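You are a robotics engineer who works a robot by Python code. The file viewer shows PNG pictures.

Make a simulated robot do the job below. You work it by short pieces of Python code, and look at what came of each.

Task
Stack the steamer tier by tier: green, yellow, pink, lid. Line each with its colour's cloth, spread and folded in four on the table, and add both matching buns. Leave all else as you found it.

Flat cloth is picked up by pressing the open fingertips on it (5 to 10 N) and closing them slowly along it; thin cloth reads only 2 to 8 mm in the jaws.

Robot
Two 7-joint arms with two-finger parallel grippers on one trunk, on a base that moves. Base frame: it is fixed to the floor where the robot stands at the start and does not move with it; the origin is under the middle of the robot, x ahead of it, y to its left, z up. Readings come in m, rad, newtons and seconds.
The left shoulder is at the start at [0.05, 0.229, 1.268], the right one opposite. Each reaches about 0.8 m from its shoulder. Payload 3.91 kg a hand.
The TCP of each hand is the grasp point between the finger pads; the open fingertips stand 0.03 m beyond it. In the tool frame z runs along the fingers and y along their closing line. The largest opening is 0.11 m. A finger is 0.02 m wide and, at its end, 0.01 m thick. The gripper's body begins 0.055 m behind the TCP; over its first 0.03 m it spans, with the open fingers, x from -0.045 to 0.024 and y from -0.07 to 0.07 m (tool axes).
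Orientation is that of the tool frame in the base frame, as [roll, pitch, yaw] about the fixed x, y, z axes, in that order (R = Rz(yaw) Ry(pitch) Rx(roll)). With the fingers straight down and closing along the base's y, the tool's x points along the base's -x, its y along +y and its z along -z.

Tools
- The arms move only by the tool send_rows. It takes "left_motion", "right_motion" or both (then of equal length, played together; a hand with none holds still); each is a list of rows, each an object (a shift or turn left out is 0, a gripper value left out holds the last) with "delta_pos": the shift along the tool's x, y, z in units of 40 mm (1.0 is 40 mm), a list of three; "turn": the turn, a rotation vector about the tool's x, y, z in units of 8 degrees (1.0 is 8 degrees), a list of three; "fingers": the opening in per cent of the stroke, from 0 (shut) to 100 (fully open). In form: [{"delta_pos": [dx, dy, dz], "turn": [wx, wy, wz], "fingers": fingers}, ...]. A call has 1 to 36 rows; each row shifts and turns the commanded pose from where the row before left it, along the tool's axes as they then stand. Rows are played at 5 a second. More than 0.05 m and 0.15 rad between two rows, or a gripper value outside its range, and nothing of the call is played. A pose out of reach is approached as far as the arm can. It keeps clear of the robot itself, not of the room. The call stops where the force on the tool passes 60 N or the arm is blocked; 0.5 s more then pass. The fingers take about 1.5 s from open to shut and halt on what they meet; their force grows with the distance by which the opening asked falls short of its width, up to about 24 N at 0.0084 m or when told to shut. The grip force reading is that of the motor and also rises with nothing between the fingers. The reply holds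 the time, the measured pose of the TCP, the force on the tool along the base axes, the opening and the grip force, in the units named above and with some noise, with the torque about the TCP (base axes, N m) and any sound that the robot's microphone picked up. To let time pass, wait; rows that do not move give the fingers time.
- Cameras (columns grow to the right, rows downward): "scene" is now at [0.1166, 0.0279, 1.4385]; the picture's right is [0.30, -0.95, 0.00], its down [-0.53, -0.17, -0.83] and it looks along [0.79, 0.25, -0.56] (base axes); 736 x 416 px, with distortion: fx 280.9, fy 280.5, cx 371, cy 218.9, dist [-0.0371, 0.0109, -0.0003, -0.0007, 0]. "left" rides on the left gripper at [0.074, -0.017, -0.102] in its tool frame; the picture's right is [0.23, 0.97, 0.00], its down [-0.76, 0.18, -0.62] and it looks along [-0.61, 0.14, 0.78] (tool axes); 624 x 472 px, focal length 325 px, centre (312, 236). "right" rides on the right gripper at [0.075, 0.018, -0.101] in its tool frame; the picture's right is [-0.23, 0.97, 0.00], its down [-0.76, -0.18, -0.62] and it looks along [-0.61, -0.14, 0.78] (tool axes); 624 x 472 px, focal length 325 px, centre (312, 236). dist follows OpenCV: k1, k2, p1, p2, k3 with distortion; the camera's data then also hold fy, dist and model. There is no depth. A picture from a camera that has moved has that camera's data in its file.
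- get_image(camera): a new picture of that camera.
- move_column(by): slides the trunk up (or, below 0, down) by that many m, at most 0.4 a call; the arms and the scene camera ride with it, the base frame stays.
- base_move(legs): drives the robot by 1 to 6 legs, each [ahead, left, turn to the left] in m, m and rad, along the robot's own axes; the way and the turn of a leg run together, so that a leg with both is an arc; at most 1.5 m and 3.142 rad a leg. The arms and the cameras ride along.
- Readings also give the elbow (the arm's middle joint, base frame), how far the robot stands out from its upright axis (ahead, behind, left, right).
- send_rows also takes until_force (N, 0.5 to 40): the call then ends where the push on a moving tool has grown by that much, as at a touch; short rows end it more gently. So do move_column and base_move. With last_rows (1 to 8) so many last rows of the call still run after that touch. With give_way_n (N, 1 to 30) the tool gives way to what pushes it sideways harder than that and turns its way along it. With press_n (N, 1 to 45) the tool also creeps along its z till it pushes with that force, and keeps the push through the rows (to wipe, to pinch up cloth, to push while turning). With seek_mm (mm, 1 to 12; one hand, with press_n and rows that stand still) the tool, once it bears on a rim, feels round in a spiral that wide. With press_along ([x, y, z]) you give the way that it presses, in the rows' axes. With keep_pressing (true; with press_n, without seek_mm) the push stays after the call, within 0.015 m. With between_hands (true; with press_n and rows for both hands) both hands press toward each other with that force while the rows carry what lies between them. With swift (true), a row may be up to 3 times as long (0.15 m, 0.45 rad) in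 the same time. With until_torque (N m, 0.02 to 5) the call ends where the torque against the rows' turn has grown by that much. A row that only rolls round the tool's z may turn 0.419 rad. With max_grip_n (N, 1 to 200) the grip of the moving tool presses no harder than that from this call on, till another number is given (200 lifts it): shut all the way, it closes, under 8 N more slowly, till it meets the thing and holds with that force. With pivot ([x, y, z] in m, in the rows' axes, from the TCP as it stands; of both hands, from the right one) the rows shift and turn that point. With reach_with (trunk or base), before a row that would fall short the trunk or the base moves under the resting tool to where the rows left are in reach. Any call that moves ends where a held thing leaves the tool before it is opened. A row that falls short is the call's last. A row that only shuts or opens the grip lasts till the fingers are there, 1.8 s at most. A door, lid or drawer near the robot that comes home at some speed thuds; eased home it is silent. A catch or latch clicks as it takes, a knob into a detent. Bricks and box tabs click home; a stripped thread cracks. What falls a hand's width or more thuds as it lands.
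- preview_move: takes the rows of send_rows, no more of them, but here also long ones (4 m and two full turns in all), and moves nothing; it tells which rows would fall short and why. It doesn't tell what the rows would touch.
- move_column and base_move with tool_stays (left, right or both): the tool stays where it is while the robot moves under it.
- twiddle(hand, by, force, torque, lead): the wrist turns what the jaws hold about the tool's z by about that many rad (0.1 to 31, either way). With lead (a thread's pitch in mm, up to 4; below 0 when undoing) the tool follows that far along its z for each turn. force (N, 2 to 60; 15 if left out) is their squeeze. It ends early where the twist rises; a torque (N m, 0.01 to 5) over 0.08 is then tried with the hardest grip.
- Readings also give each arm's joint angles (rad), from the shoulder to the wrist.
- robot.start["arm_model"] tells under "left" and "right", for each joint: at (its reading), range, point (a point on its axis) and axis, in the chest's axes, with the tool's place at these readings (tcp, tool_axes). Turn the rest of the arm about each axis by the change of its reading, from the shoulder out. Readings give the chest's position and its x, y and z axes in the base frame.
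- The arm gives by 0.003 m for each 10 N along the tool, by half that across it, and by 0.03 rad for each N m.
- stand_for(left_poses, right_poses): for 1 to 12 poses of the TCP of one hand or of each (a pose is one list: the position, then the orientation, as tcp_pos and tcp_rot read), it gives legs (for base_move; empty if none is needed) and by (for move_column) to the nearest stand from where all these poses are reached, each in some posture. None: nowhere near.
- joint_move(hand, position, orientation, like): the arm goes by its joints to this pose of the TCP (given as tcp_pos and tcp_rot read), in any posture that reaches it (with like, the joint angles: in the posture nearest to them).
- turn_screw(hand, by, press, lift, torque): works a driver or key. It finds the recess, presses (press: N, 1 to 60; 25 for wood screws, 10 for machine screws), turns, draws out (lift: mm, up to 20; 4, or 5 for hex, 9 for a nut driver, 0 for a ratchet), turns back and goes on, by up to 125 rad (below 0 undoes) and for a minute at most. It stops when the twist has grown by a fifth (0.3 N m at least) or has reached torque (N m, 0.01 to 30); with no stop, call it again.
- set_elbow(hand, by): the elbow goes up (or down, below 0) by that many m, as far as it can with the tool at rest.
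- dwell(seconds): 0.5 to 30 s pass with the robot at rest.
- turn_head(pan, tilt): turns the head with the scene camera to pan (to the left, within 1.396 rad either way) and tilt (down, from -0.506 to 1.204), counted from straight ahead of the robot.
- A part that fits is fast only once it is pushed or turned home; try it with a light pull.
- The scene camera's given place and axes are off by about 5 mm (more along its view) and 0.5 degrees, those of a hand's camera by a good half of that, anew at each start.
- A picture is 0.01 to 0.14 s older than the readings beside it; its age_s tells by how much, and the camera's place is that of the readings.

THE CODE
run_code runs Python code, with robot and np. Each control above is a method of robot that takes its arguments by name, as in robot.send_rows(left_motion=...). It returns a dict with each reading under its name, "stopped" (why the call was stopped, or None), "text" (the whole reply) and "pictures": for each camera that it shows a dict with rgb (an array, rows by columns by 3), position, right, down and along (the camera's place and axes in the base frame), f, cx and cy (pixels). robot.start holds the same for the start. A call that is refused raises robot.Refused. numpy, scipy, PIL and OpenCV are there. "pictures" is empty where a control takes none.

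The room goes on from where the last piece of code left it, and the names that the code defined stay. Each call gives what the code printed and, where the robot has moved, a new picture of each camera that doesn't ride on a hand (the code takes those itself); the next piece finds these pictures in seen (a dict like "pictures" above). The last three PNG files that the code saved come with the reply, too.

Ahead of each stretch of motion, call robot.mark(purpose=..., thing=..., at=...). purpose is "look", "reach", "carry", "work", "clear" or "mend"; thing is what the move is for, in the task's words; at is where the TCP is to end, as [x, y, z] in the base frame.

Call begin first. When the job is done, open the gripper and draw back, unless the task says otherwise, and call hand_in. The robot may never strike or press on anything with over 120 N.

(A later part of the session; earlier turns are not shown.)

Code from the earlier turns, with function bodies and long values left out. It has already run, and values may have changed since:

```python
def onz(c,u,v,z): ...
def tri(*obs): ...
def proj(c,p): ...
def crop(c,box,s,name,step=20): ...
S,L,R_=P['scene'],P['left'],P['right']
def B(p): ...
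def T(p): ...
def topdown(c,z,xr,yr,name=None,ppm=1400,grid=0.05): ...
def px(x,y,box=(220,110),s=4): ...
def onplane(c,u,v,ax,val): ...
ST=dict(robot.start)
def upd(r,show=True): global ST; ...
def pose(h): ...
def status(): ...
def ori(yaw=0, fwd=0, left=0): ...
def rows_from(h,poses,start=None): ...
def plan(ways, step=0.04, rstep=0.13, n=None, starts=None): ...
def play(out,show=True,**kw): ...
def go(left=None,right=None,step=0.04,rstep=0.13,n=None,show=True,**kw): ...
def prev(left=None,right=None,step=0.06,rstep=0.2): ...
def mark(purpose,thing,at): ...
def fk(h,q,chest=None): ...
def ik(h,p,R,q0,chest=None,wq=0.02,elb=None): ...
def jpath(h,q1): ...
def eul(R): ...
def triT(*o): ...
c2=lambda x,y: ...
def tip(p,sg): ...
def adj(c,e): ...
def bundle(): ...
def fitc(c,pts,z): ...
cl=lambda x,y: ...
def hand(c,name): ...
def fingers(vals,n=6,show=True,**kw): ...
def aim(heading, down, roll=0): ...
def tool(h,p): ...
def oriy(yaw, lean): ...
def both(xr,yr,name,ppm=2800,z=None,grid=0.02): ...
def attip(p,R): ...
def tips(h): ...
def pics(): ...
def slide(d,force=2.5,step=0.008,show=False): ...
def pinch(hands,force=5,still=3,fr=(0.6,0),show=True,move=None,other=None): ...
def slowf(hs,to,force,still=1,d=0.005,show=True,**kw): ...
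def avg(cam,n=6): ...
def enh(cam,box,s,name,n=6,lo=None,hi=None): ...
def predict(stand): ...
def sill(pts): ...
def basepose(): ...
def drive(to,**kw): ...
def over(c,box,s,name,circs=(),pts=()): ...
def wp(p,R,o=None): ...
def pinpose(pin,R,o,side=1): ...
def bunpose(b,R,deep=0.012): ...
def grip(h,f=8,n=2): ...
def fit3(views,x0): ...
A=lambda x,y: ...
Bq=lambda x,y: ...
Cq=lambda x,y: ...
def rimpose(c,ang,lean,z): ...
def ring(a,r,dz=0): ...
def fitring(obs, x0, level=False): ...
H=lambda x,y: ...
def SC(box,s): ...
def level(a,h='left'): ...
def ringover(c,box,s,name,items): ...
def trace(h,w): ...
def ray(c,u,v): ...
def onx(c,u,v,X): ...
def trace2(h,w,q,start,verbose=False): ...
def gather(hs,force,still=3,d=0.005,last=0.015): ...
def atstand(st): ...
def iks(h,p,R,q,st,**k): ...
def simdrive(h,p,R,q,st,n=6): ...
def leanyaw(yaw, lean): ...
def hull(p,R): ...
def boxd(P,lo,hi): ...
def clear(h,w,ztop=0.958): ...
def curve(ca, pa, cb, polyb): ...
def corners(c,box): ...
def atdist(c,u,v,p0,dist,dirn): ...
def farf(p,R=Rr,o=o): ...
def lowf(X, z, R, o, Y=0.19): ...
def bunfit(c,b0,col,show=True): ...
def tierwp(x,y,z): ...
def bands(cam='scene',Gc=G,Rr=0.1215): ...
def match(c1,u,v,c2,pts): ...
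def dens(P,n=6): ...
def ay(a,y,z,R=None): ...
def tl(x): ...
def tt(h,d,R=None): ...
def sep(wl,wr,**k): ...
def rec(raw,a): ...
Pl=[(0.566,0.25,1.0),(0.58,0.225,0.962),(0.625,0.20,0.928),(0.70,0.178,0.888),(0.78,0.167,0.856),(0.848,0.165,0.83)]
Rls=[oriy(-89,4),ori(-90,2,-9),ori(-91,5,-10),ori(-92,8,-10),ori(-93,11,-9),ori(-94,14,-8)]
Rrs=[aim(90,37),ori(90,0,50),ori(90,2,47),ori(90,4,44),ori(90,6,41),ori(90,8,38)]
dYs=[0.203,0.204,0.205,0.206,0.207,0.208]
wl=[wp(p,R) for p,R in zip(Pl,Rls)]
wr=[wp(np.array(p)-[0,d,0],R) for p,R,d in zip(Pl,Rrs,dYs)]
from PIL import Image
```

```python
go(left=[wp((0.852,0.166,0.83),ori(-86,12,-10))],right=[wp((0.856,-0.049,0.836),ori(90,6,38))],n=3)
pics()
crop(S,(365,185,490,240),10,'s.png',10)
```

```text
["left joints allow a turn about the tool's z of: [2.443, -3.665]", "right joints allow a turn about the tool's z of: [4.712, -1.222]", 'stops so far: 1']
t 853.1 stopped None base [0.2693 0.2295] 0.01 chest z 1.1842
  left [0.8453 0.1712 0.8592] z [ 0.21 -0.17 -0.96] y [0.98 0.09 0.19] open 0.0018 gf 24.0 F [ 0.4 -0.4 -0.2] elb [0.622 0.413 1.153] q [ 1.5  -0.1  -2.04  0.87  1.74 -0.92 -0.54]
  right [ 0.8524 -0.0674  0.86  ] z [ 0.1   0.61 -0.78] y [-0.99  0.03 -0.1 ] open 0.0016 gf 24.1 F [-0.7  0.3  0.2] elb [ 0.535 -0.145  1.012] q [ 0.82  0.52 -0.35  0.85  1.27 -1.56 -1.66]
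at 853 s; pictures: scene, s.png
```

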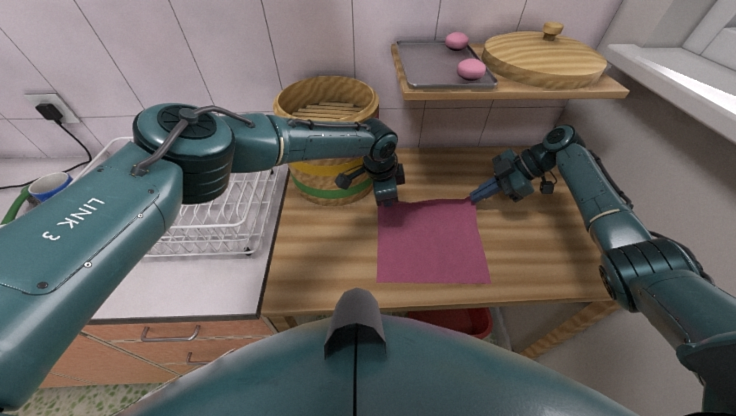

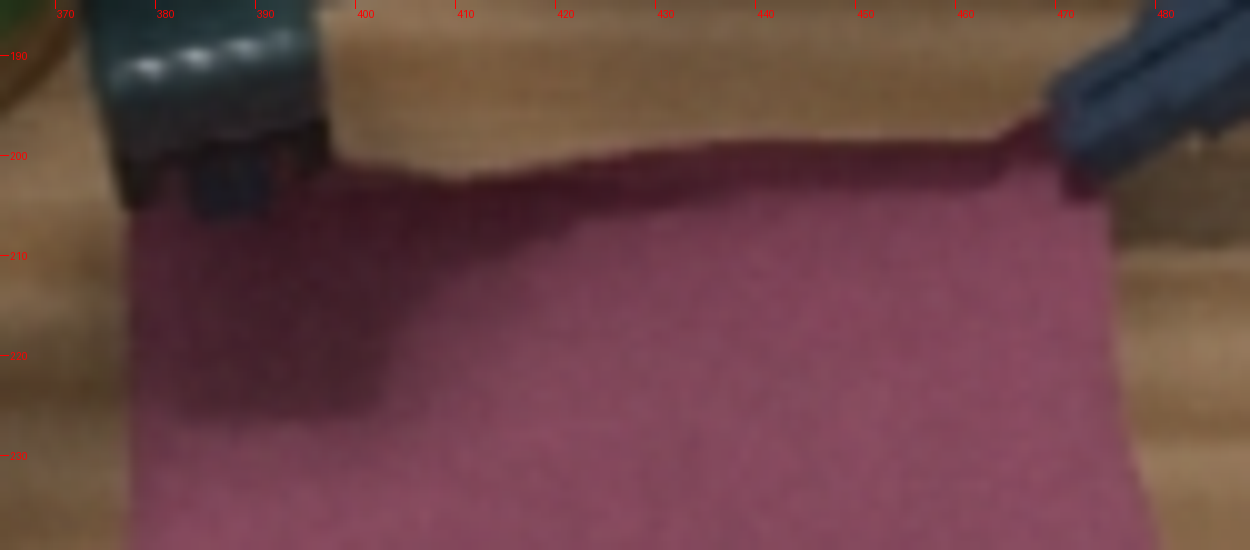

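```python
mark('clear','pink cloth',(0.85,0.17,0.9))
upd(robot.send_rows(left_motion=[{'fingers':31}],right_motion=[{'fingers':31}]),False)
wl=[wp((0.85,0.168,0.868),ori(-88,11,-10),0.036),wp((0.815,0.178,0.882),ori(-91,5,-15),0.036),wp((0.775,0.184,0.872),oriy(-93,20),0.036)]
wr=[wp((0.855,-0.055,0.87),ori(90,6,36),0.036),wp((0.81,-0.04,0.882),ori(89,3,31),0.036),wp((0.763,-0.027,0.872),oriy(87,26),0.036)]
clear('left',wl,1.036);trace('right',wr)
mark('reach','pink cloth: first fold',wl[-1][0])
go(left=wl,right=wr,step=0.025)
pics()
topdown(S,0.799,(0.58,0.94),(-0.14,0.28),'s.png',ppm=2600,grid=0.02)
topdown(L,0.799,(0.62,0.93),(0.06,0.26),'l.png',ppm=3200,grid=0.02)
topdown(R_,0.799,(0.62,0.93),(-0.10,0.10),'r.png',ppm=3200,grid=0.02)
```

```text
left shelf, stack, back wall, right wall [0.058 0.01  0.216 0.504]
right sill 0.15 err 0.0 0.0 end q [ 0.58  0.68 -0.35  1.53  1.23 -1.72 -1.15] elbow [ 0.475 -0.186  0.989] wrist [ 0.758 -0.123  1.07 ]
["left joints allow a turn about the tool's z of: [2.269, -4.014]", "right joints allow a turn about the tool's z of: [4.189, -1.92]", 'stops so far: 1']
t 855.8 stopped None base [0.2693 0.2295] 0.01 chest z 1.1776
  left [0.7765 0.1949 0.9004] z [-0.02 -0.35 -0.94] y [ 1.   -0.05  0.  ] open 0.0369 gf 0.0 F [-0.1  0.   0.2] elb [0.624 0.5   1.171] q [ 1.57  0.18 -1.91  1.28  1.9  -0.96 -0.66]
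  right [ 0.7629 -0.0398  0.8988] z [ 0.03  0.44 -0.9 ] y [-1.    0.06  0.  ] open 0.0367 gf 0.0 F [-0.7  0.2  0.3] elb [ 0.477 -0.187  0.985] q [ 0.59  0.68 -0.35  1.54  1.24 -1.73 -1.13]
at 856 s; pictures: scene, s.png, l.png, r.png
```

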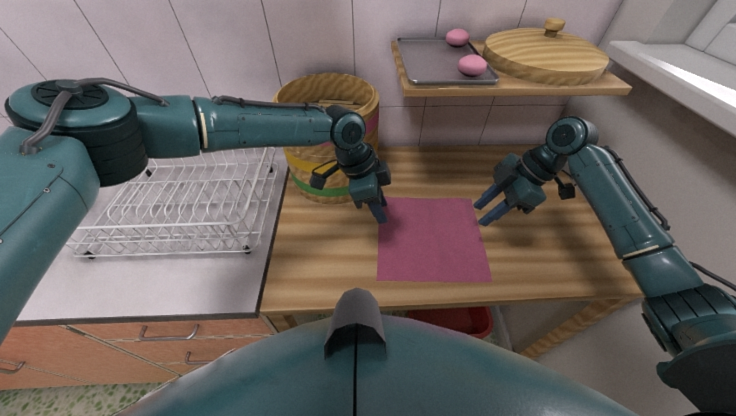

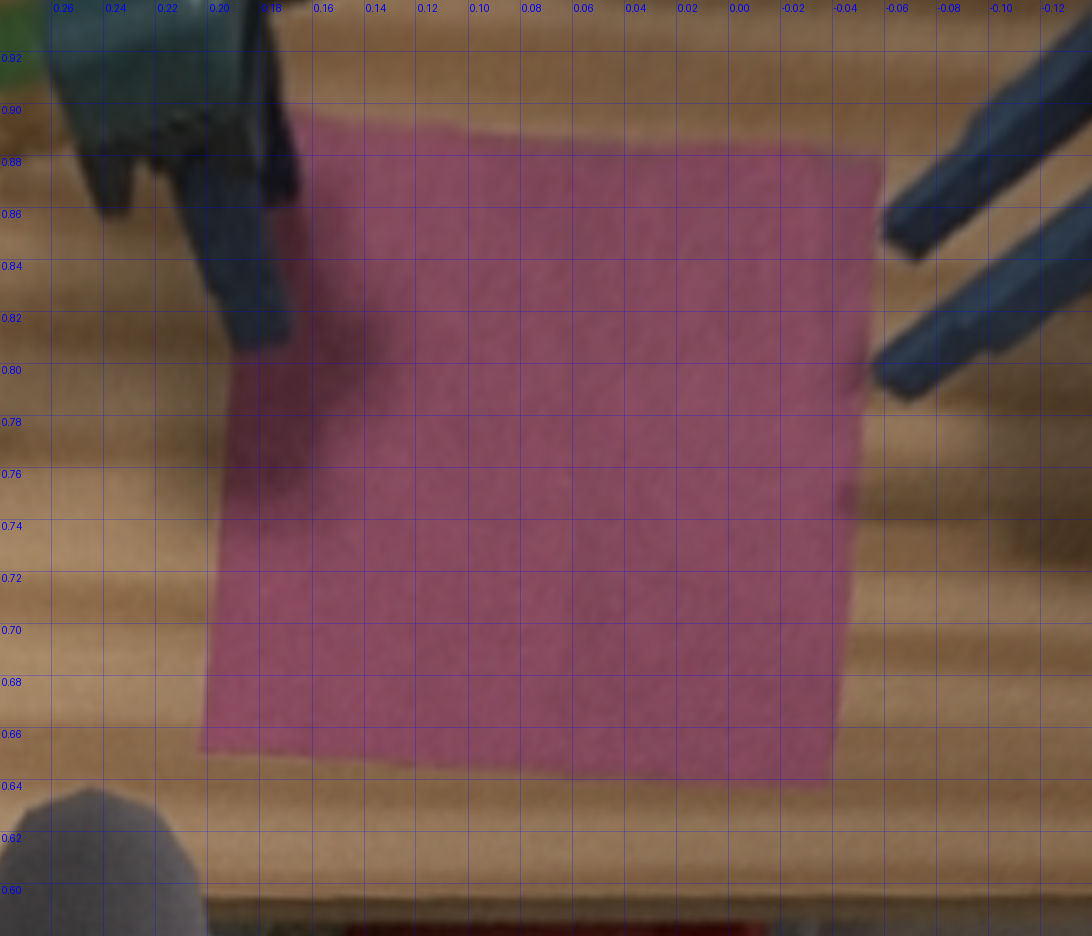

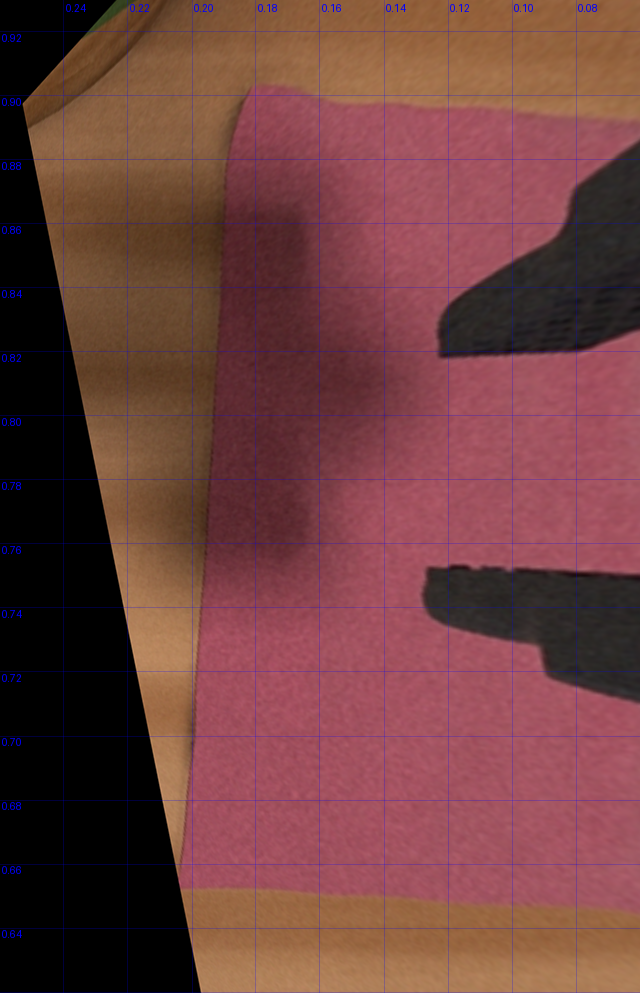

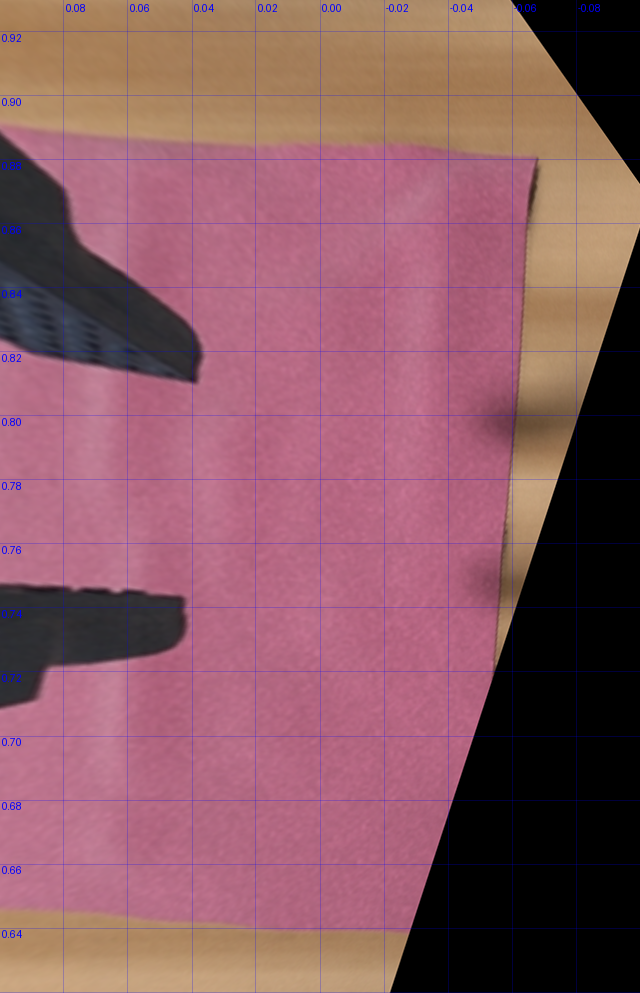

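```python
pl=np.array([0.7745,0.177,0.808]);pr=np.array([0.7603,-0.039,0.808])
wl=[wp(pl,oriy(-94,20),0.036)];wr=[wp(pr,oriy(86,26),0.036)]
clear('left',wl,1.036)
mark('reach','pink cloth: first fold',wl[-1][0])
go(left=wl,right=wr,step=0.02,show=False)
slowf(['left','right'],0.014,6,still=3)
r=upd(robot.send_rows(left_motion=[{'fingers':0}],right_motion=[{'fingers':0}],max_grip_n=200))
pics()
hand(L,'l.png');hand(R_,'r.png')
topdown(S,0.799,(0.58,0.94),(-0.14,0.28),'s.png',ppm=2600,grid=0.02)
```

```text
left shelf, stack, back wall, right wall [0.096 0.033 0.271 0.532]
["left joints allow a turn about the tool's z of: [2.269, -4.014]", "right joints allow a turn about the tool's z of: [4.538, -1.745]", 'stops so far: 1']
t 860.4 stopped None base [0.2693 0.2295] 0.01 chest z 1.1775
  left [0.7748 0.1836 0.831 ] z [-0.02 -0.34 -0.94] y [ 1.   -0.07  0.01] open 0.0139 gf 0.3 F [-1.  -0.5  5.6] elb [0.622 0.476 1.124] q [ 1.42  0.11 -1.92  1.13  1.83 -0.9  -0.73]
  right [ 0.7591 -0.0496  0.8319] z [ 0.03  0.44 -0.9 ] y [-1.    0.06  0.  ] open 0.0136 gf 0.1 F [-1.9 -0.1  7.4] elb [ 0.46  -0.183  0.968] q [ 0.5   0.66 -0.37  1.43  1.2  -1.59 -1.26]
['stops so far: 1']
t 865.6 stopped None base [0.2693 0.2295] 0.01 chest z 1.1775
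  left [0.7749 0.1835 0.831 ] z [-0.02 -0.34 -0.94] y [ 1.   -0.07  0.01] open 0.0031 gf 3.7 F [0.2 0.1 6.3] elb [0.622 0.477 1.123] q [ 1.42  0.11 -1.92  1.14  1.83 -0.9  -0.73]
  right [ 0.7596 -0.0494  0.8319] z [ 0.04  0.44 -0.9 ] y [-1.    0.06 -0.01] open 0.0044 gf 3.5 F [0.  0.2 7.1] elb [ 0.459 -0.183  0.968] q [ 0.5   0.66 -0.36  1.44  1.2  -1.59 -1.26]
at 866 s; pictures: scene, l.png, r.png, s.png
```

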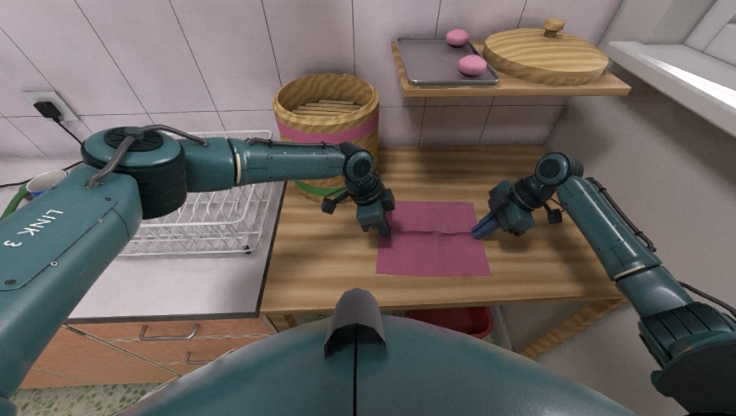

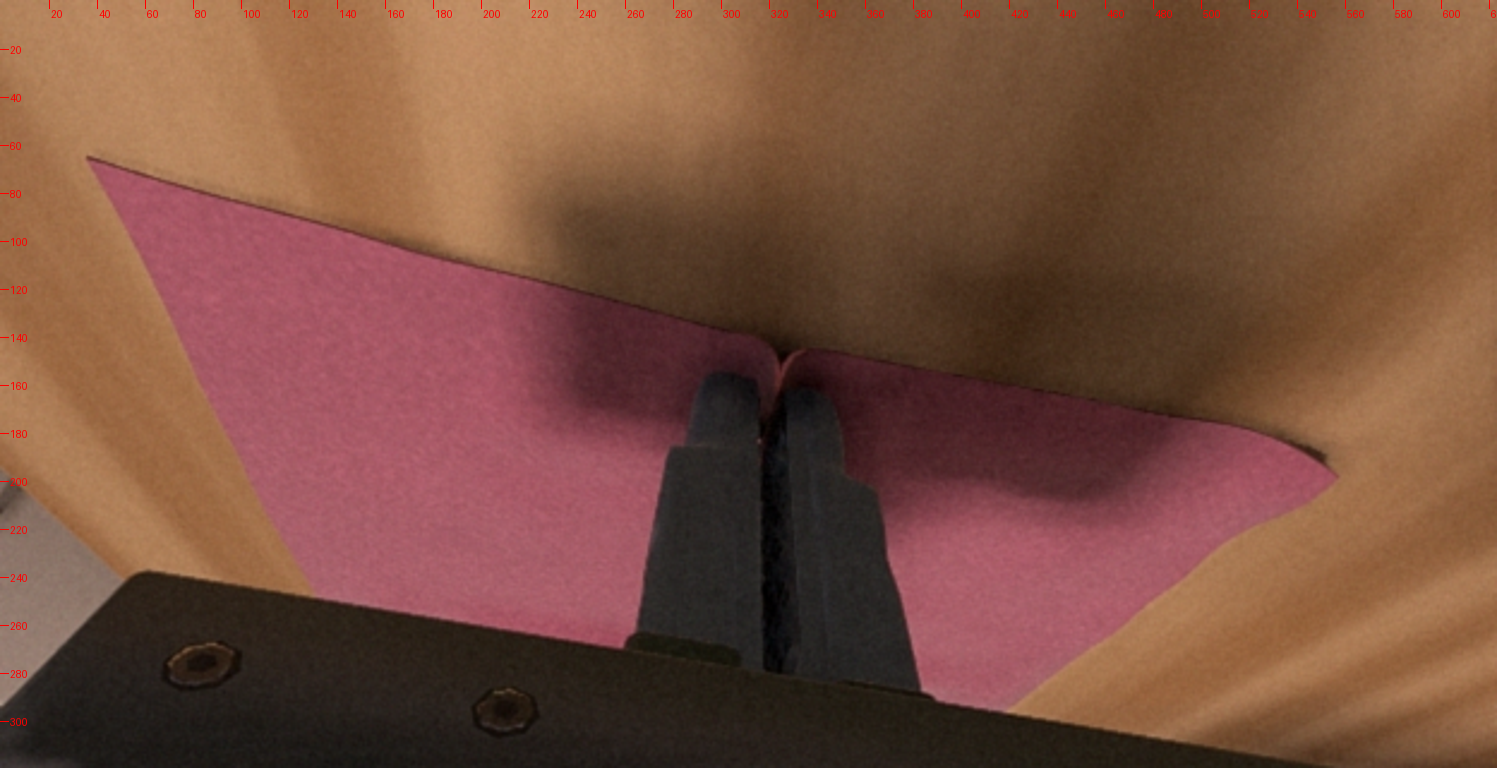

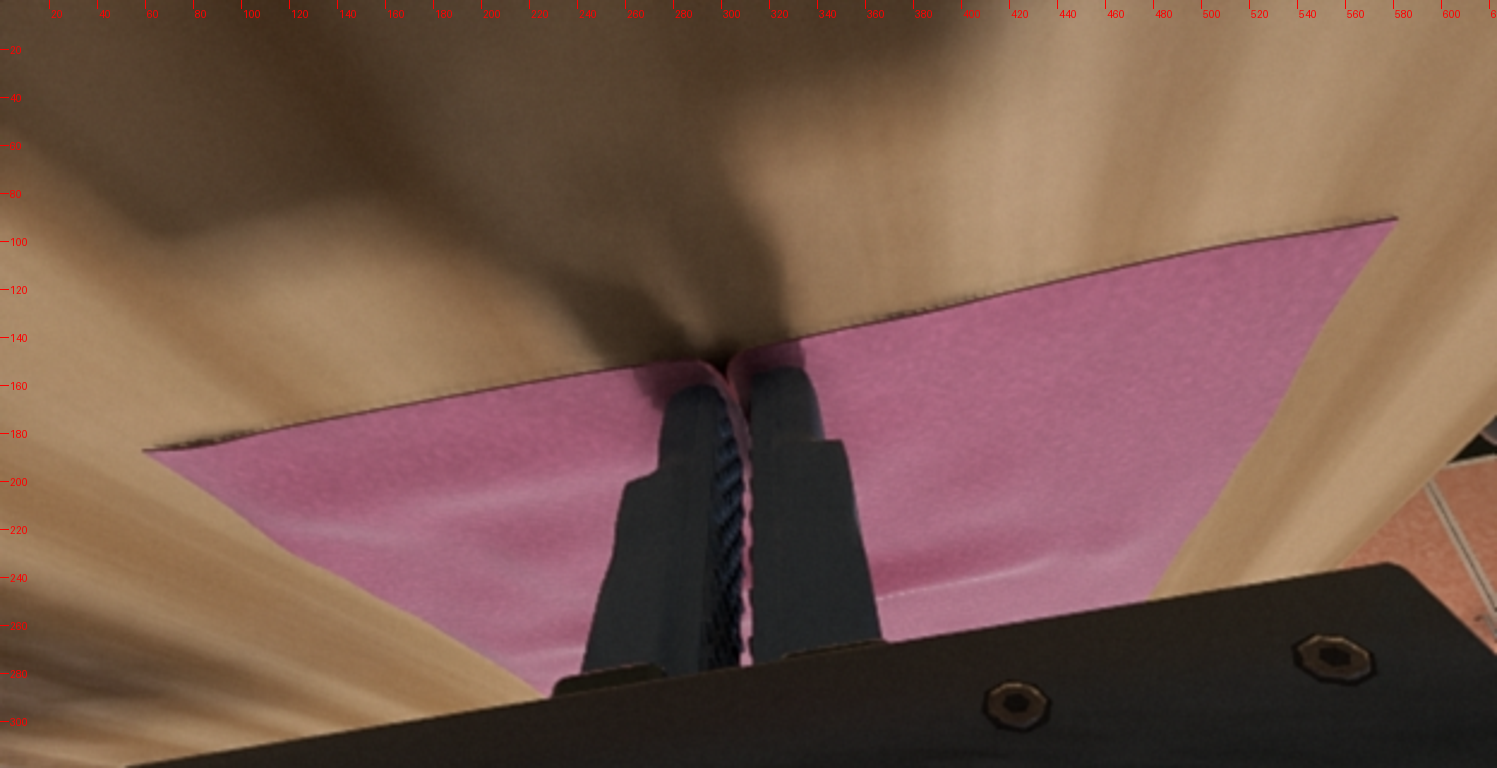

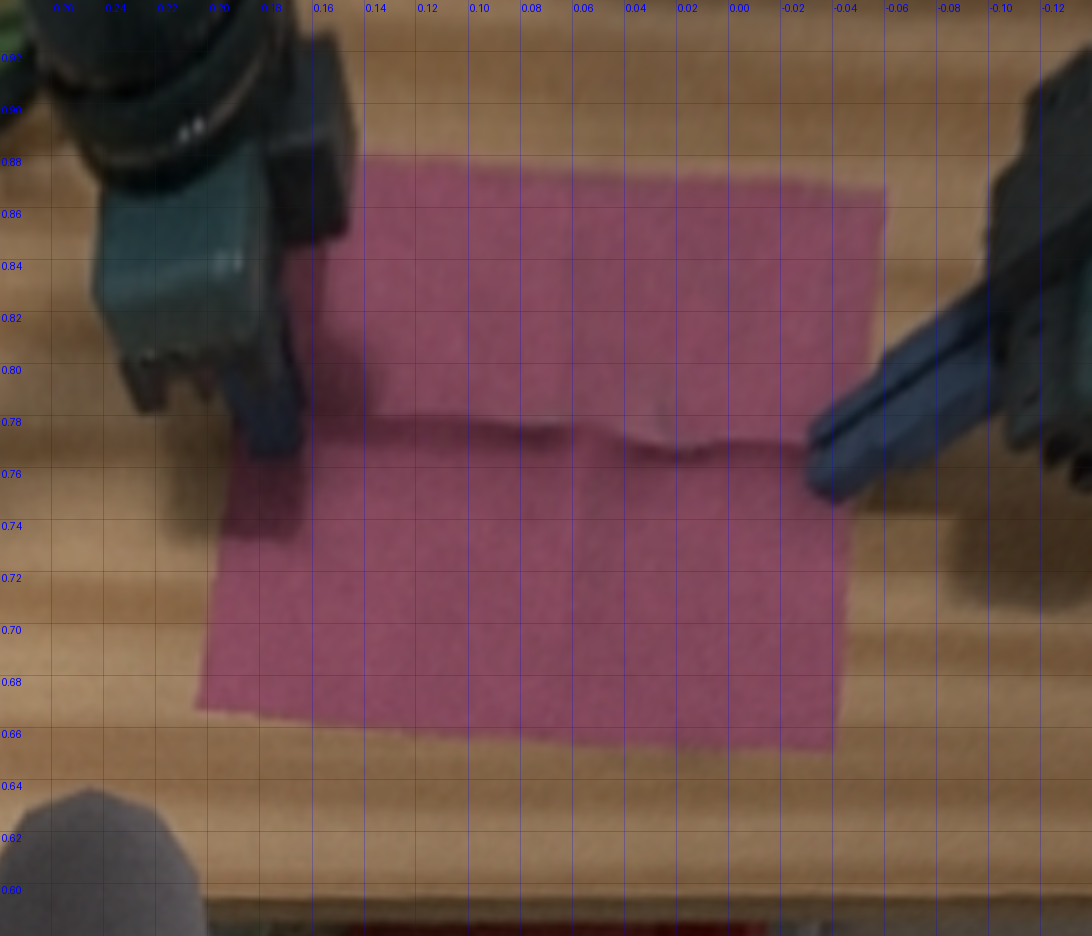

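```python
print(r['text'][-900:])
r=upd(robot.dwell(seconds=0.5))
```

```text
ipper_force: 3.7
left_joint angles: [1.417, 0.11, -1.916, 1.136, 1.826, -0.899, -0.731]
left_elbow: [0.5002, 0.604, 1.1232]
right_tcp_pos: [0.7515, 0.1213, 0.8319]
right_tcp_rot: [-3.133, 0.461, -1.407]
right_wrist_force: [0.0, 0.2, 7.1]
right_mean force: [-0.2, 0.07, 7.0]
right_moment: [0.0, -0.02, -0.05]
right_opening: 0.0044
right_gripper_force: 3.5
right_joint angles: [0.497, 0.665, -0.365, 1.436, 1.196, -1.588, -1.258]
right_elbow: [0.4882, -0.076, 0.9681]
left joints allow a turn about the tool's z of: [2.269, -4.014]
right joints allow a turn about the tool's z of: [4.538, -1.745]
trunk travel left (down, up): [-0.398, 0.105]
robot x, y, heading: [0.2113, 0.2838, 0.235]
stands out: [0.56, 0.3, 0.31, 0.48]
chest position: [0.2104, 0.2836, 1.1775]
chest axes: [[0.9722, 0.2343, 0.001], [-0.2343, 0.9722, -0.0004], [-0.0011, 0.0001, 1.0]]
head pan, tilt: [-0.051, 0.852]
stops so far: 1
t 866.1 stopped None base [0.2693 0.2295] 0.01 chest z 1.1775
  left [0.7749 0.1835 0.831 ] z [-0.02 -0.34 -0.94] y [ 1.   -0.07  0.01] open 0.0031 gf 3.8 F [0.2 0.1 6.2] elb [0.622 0.477 1.123] q [ 1.42  0.11 -1.92  1.14  1.83 -0.9  -0.73]
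  right [ 0.7596 -0.0494  0.8319] z [ 0.04  0.44 -0.9 ] y [-1.    0.06 -0.01] open 0.0044 gf 2.9 F [-0.1  0.2  7. ] elb [ 0.459 -0.183  0.968] q [ 0.5   0.66 -0.36  1.44  1.2  -1.59 -1.26]
at 866 s; pictures: scene
```

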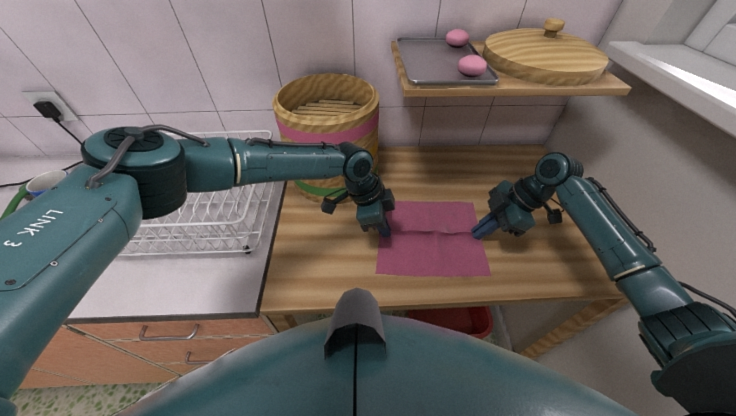

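```python
r=upd(robot.send_rows(left_motion=[{'delta_pos':[0,0,-0.03],'fingers':0}]*2,right_motion=[{'delta_pos':[0,0,-0.03],'fingers':0}]*2,max_grip_n=200))
print([l for l in r['text'].split('\n') if l.split(':')[0] not in robot.start])
```

```text
t 867.3 stopped None base [0.2693 0.2295] 0.01 chest z 1.1774
  left [0.7747 0.1848 0.8308] z [-0.02 -0.34 -0.94] y [ 1.   -0.07  0.  ] open 0.0019 gf 23.8 F [-0.5 -0.2  1.9] elb [0.621 0.478 1.124] q [ 1.42  0.11 -1.92  1.14  1.83 -0.91 -0.72]
  right [ 0.7593 -0.0499  0.832 ] z [ 0.03  0.44 -0.9 ] y [-1.    0.06 -0.  ] open 0.0019 gf 23.8 F [-0.7  0.2  3.8] elb [ 0.459 -0.183  0.969] q [ 0.5   0.67 -0.37  1.44  1.19 -1.59 -1.25]
["left joints allow a turn about the tool's z of: [2.269, -4.014]", "right joints allow a turn about the tool's z of: [4.538, -1.745]", 'stops so far: 1']
at 867 s; pictures: scene
```

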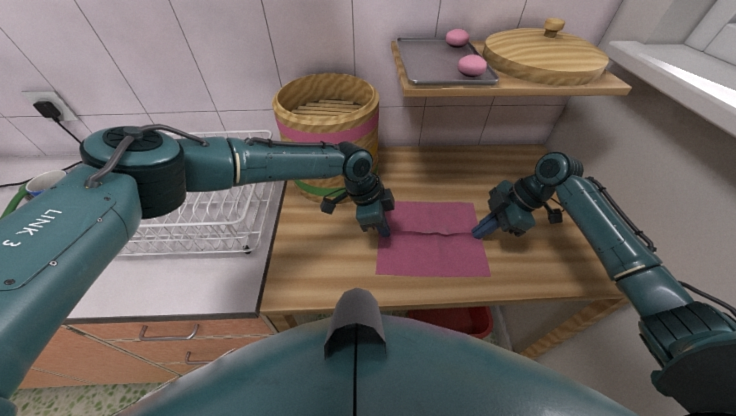

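```python
d=0.212
Pl=[(0.76,0.178,0.85),(0.725,0.195,0.91),(0.67,0.215,0.945),(0.595,0.228,0.935),(0.57,0.228,0.90),(0.577,0.222,0.875),(0.62,0.212,0.856),(0.68,0.204,0.832),(0.728,0.203,0.815)]
fs=[0,0,0,0,0,-3,-10,-17,-22];lr=[29,34,38,42,46,46,42,36,32];ll=[-19,-17,-15]+[-14]*6
dx=[-0.011,-0.005]+[0]*7
wl=[wp(p,ori(-90+y,f,l)) for p,f,l,y in zip(Pl,fs,ll,[-3,-1.5]+[0]*7)]
wr=[wp(np.array(p)+[x,-d,0],ori(90+y,f,l)) for p,f,l,x,y in zip(Pl,fs,lr,dx,[-3,-1.5]+[0]*7)]
clear('left',wl,1.036);trace('left',wl);trace('right',wr[:3]);trace('right',wr);prev(left=wl,right=wr)
```

```text
left shelf, stack, back wall, right wall [0.099 0.037 0.273 0.529]
left sill 0.578 err 0.0 0.0 end q [ 1.38  0.07 -1.84  0.96  2.04 -1.31 -0.81] elbow [0.62  0.465 1.113] wrist [0.81  0.255 1.013]
right sill 0.148 err 0.0 0.0 end q [ 0.35  0.79 -0.09  1.94  1.56 -1.77 -0.96] elbow [ 0.418 -0.217  0.979] wrist [ 0.67  -0.132  1.118]
right sill 0.148 err 0.0 0.0 end q [ 0.67  0.52 -0.4   1.14  1.28 -1.95 -1.31] elbow [ 0.507 -0.143  0.974] wrist [ 0.806 -0.123  0.986]
every row is in reach
at 867 s; pictures: scene
```

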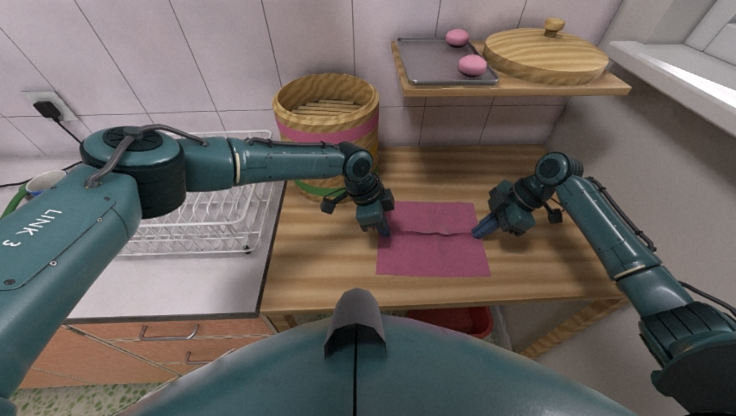

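```python
Pl=[(0.76,0.178,0.85),(0.725,0.195,0.91),(0.67,0.212,0.945),(0.595,0.216,0.935),(0.57,0.212,0.90),(0.577,0.204,0.875),(0.62,0.193,0.856),(0.68,0.184,0.832),(0.728,0.182,0.815)]
fs=[0,0,0,0,0,-3,-10,-16,-20]
wl=[wp(p,ori(-90+y,f,l)) for p,f,l,y in zip(Pl,fs,ll,[-3,-1.5]+[0]*7)]
wr=[wp(np.array(p)+[x,-d,0],ori(90+y,f,l)) for p,f,l,x,y in zip(Pl,fs,lr,dx,[-3,-1.5]+[0]*7)]
mark('work','pink cloth: first fold',wl[-1][0])
go(left=wl[:3],right=wr[:3],step=0.022)
pics()
hand(L,'l.png');hand(R_,'r.png')
crop(S,(310,190,540,320),5,'s.png',10)
trace('right',wr[3:]);trace('left',wl[3:]);clear('left',wl[3:],1.036)
```

```text
["left joints allow a turn about the tool's z of: [2.793, -3.84]", "right joints allow a turn about the tool's z of: [4.014, -1.92]", 'stops so far: 1']
t 869.7 stopped None base [0.2693 0.2295] 0.01 chest z 1.1783
  left [0.6697 0.2194 0.9733] z [ 0.   -0.26 -0.97] y [ 1. -0.  0.] open 0.0019 gf 23.9 F [-0.1 -0.8 -0.2] elb [0.606 0.549 1.246] q [ 1.82  0.34 -1.92  1.84  1.78 -1.   -0.18]
  right [ 0.6693 -0.0189  0.9675] z [-0.    0.62 -0.79] y [-1. -0. -0.] open 0.0019 gf 24.1 F [-0.8 -0.2  0.2] elb [ 0.413 -0.232  0.993] q [ 0.35  0.86 -0.14  1.94  1.6  -1.7  -0.97]
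right sill 0.126 err 0.0 0.0 end q [ 0.66  0.58 -0.41  1.15  1.32 -1.91 -1.34] elbow [ 0.499 -0.16   0.98 ] wrist [ 0.799 -0.144  0.989]
left sill 0.565 err 0.0 0.0 end q [ 1.38  0.03 -1.85  0.96  2.02 -1.27 -0.77] elbow [0.62  0.452 1.115] wrist [0.803 0.234 1.015]
left shelf, stack, back wall, right wall [0.153 0.047 0.278 0.527]
at 870 s; pictures: scene, l.png, r.png, s.png
```

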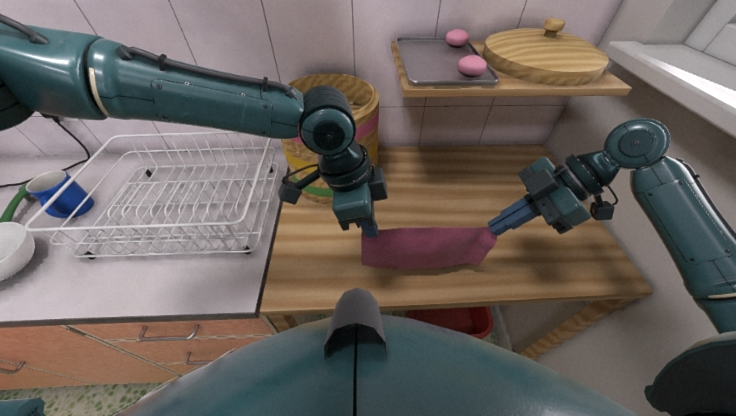

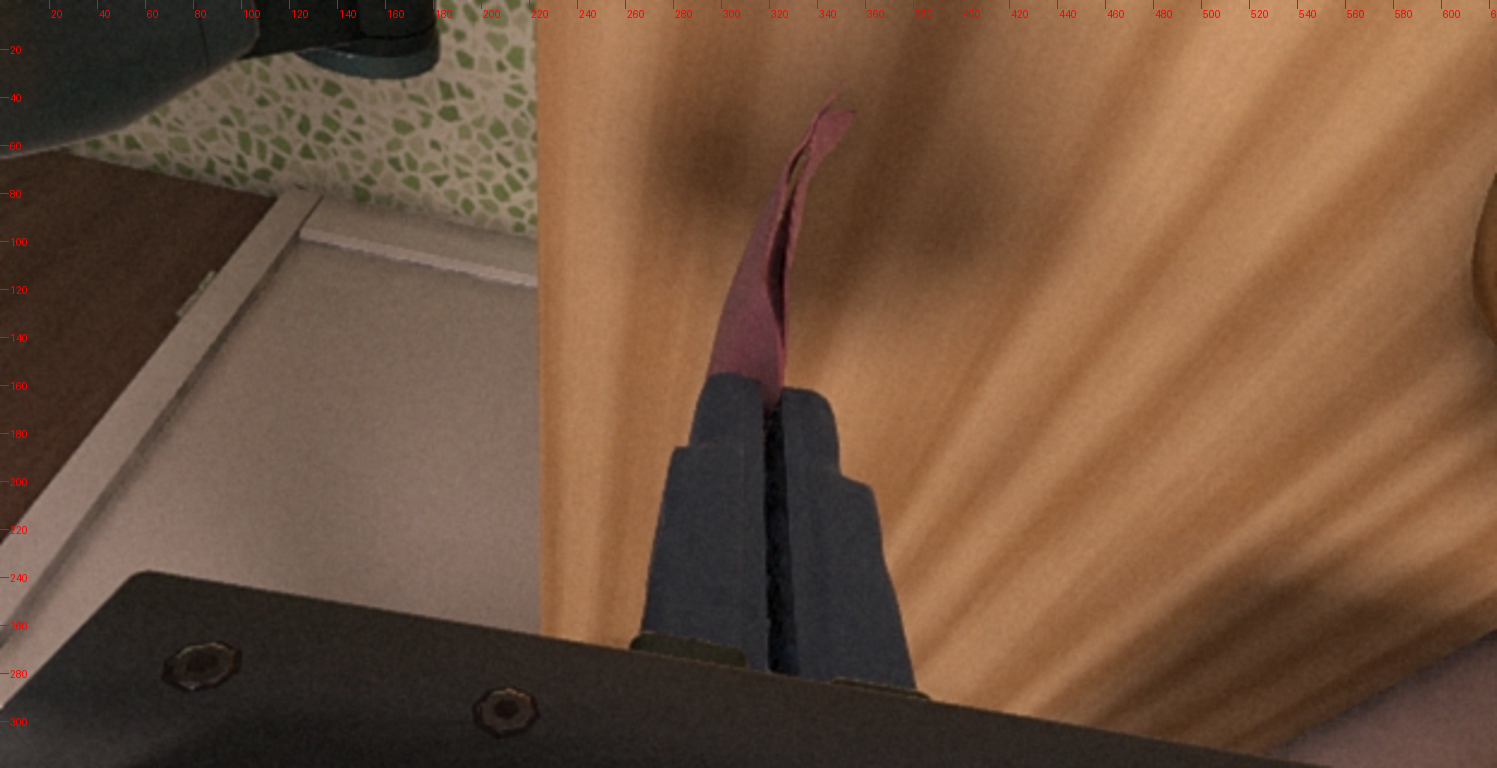

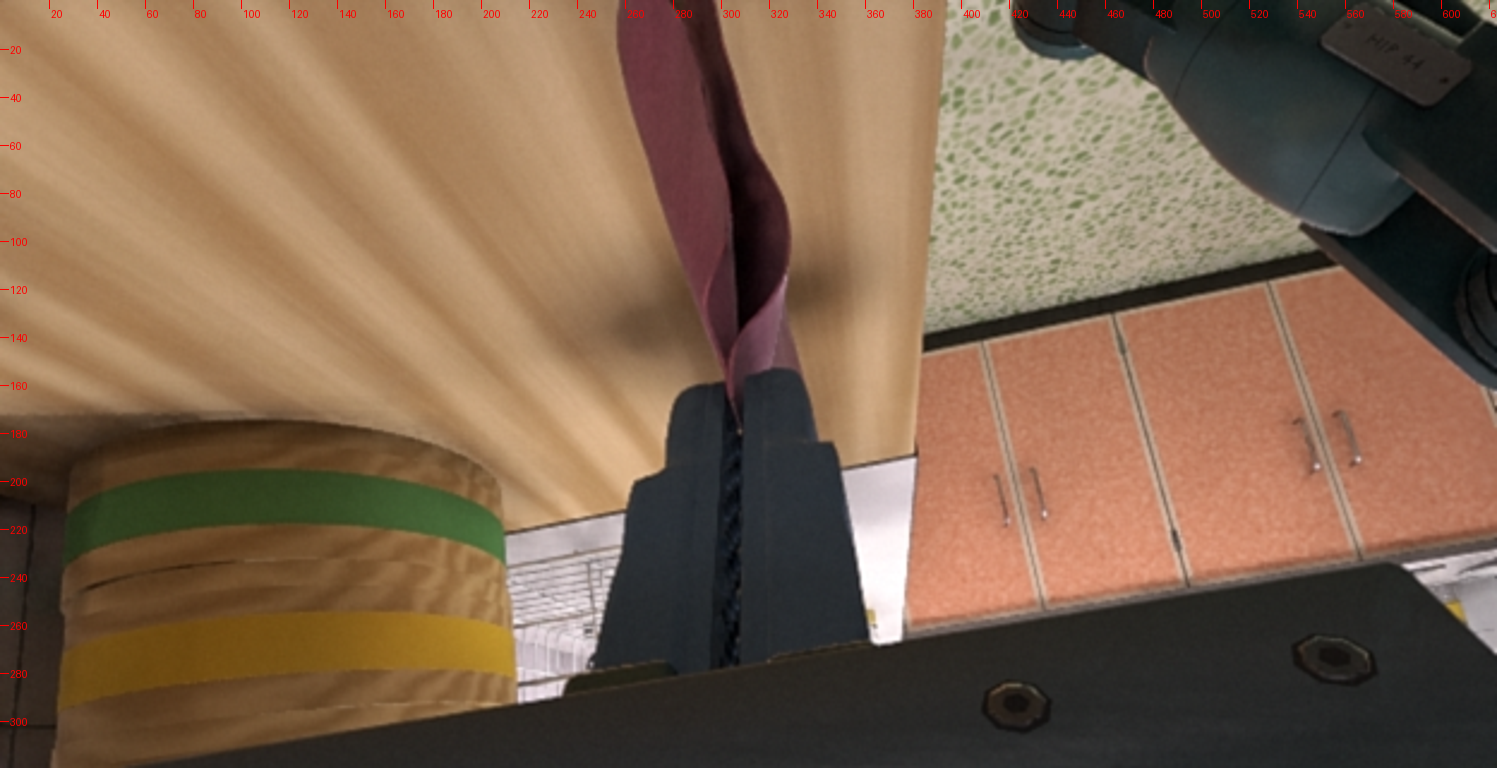

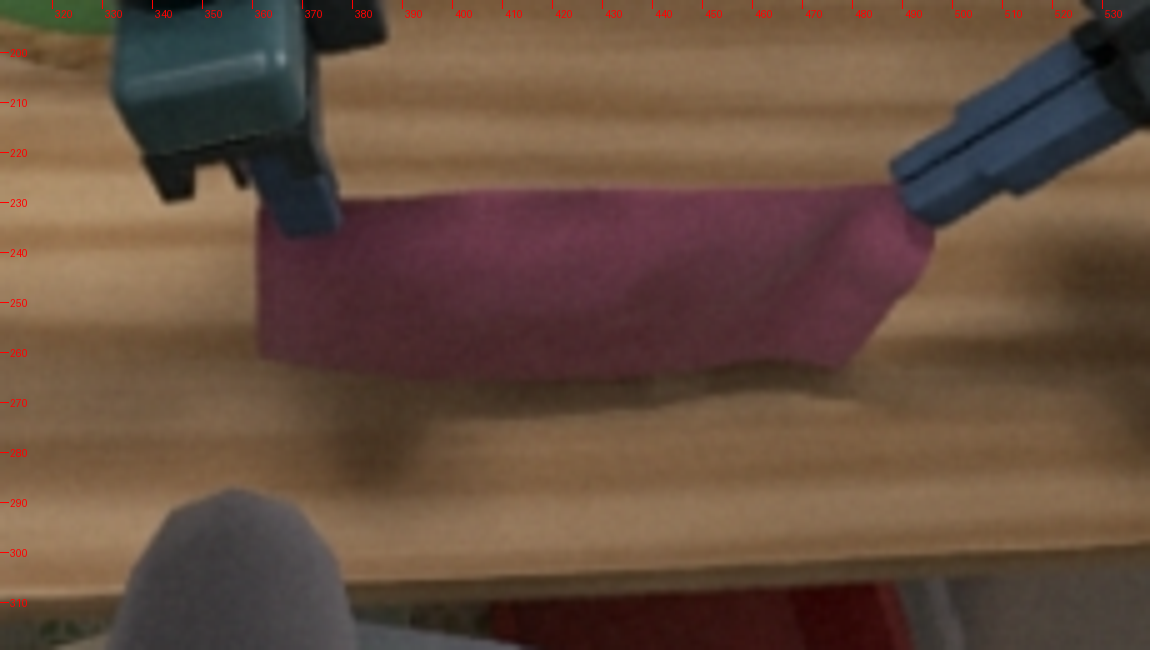

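```python
upd(robot.set_elbow(hand='right',by=-0.075))
trace('right',wr[3:]);prev(left=wl[3:],right=wr[3:])
q=np.array(ST['right_joint angles']);m=1
for p_,R__,o_ in plan({'right':wr[3:]})['right']:
    q,e1,e2,pts=ik('right',p_,R__,q);m=min(m,sill(pts))
if m>0.14:
    go(left=wl[3:],right=wr[3:],step=0.02)
    pics()
    hand(L,'l.png');hand(R_,'r.png')
    topdown(S,0.799,(0.56,0.80),(-0.12,0.28),'s.png',ppm=3000,grid=0.02)
```

```text
t 871.5 stopped None base [0.2693 0.2295] 0.01 chest z 1.1787
  left [0.6701 0.2194 0.973 ] z [ 0.   -0.26 -0.97] y [ 1. -0.  0.] open 0.0019 gf 24.0 F [ 0.  -0.4 -0.1] elb [0.607 0.548 1.246] q [ 1.82  0.34 -1.92  1.84  1.78 -1.   -0.18]
  right [ 0.6703 -0.0188  0.9669] z [-0.    0.62 -0.79] y [-1. -0.  0.] open 0.0019 gf 23.9 F [-0.7 -0.3  0.3] elb [ 0.43  -0.164  0.939] q [ 0.34  0.56  0.09  1.93  1.39 -2.01 -1.  ]
right sill 0.171 err 0.0 0.0 end q [ 0.63  0.51 -0.28  1.15  1.19 -1.99 -1.37] elbow [ 0.499 -0.143  0.969] wrist [ 0.799 -0.144  0.989]
every row is in reach
["left joints allow a turn about the tool's z of: [2.269, -4.014]", "right joints allow a turn about the tool's z of: [4.363, -1.571]", 'stops so far: 1']
t 875.7 stopped None base [0.2693 0.2295] 0.01 chest z 1.1786
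  left [0.7375 0.1895 0.8416] z [-0.34 -0.24 -0.91] y [ 0.94 -0.04 -0.34] open 0.0019 gf 23.8 F [-0.4 -0.7  0.1] elb [0.621 0.452 1.118] q [ 1.4   0.03 -1.88  0.96  2.05 -1.25 -0.78]
  right [ 0.7375 -0.0462  0.8389] z [-0.33  0.52 -0.79] y [-0.94 -0.09  0.33] open 0.0019 gf 23.8 F [-1.   0.1  0.3] elb [ 0.501 -0.178  0.998] q [ 0.71  0.66 -0.59  1.14  1.47 -1.82 -1.32]
at 876 s; pictures: scene, l.png, r.png, s.png
```

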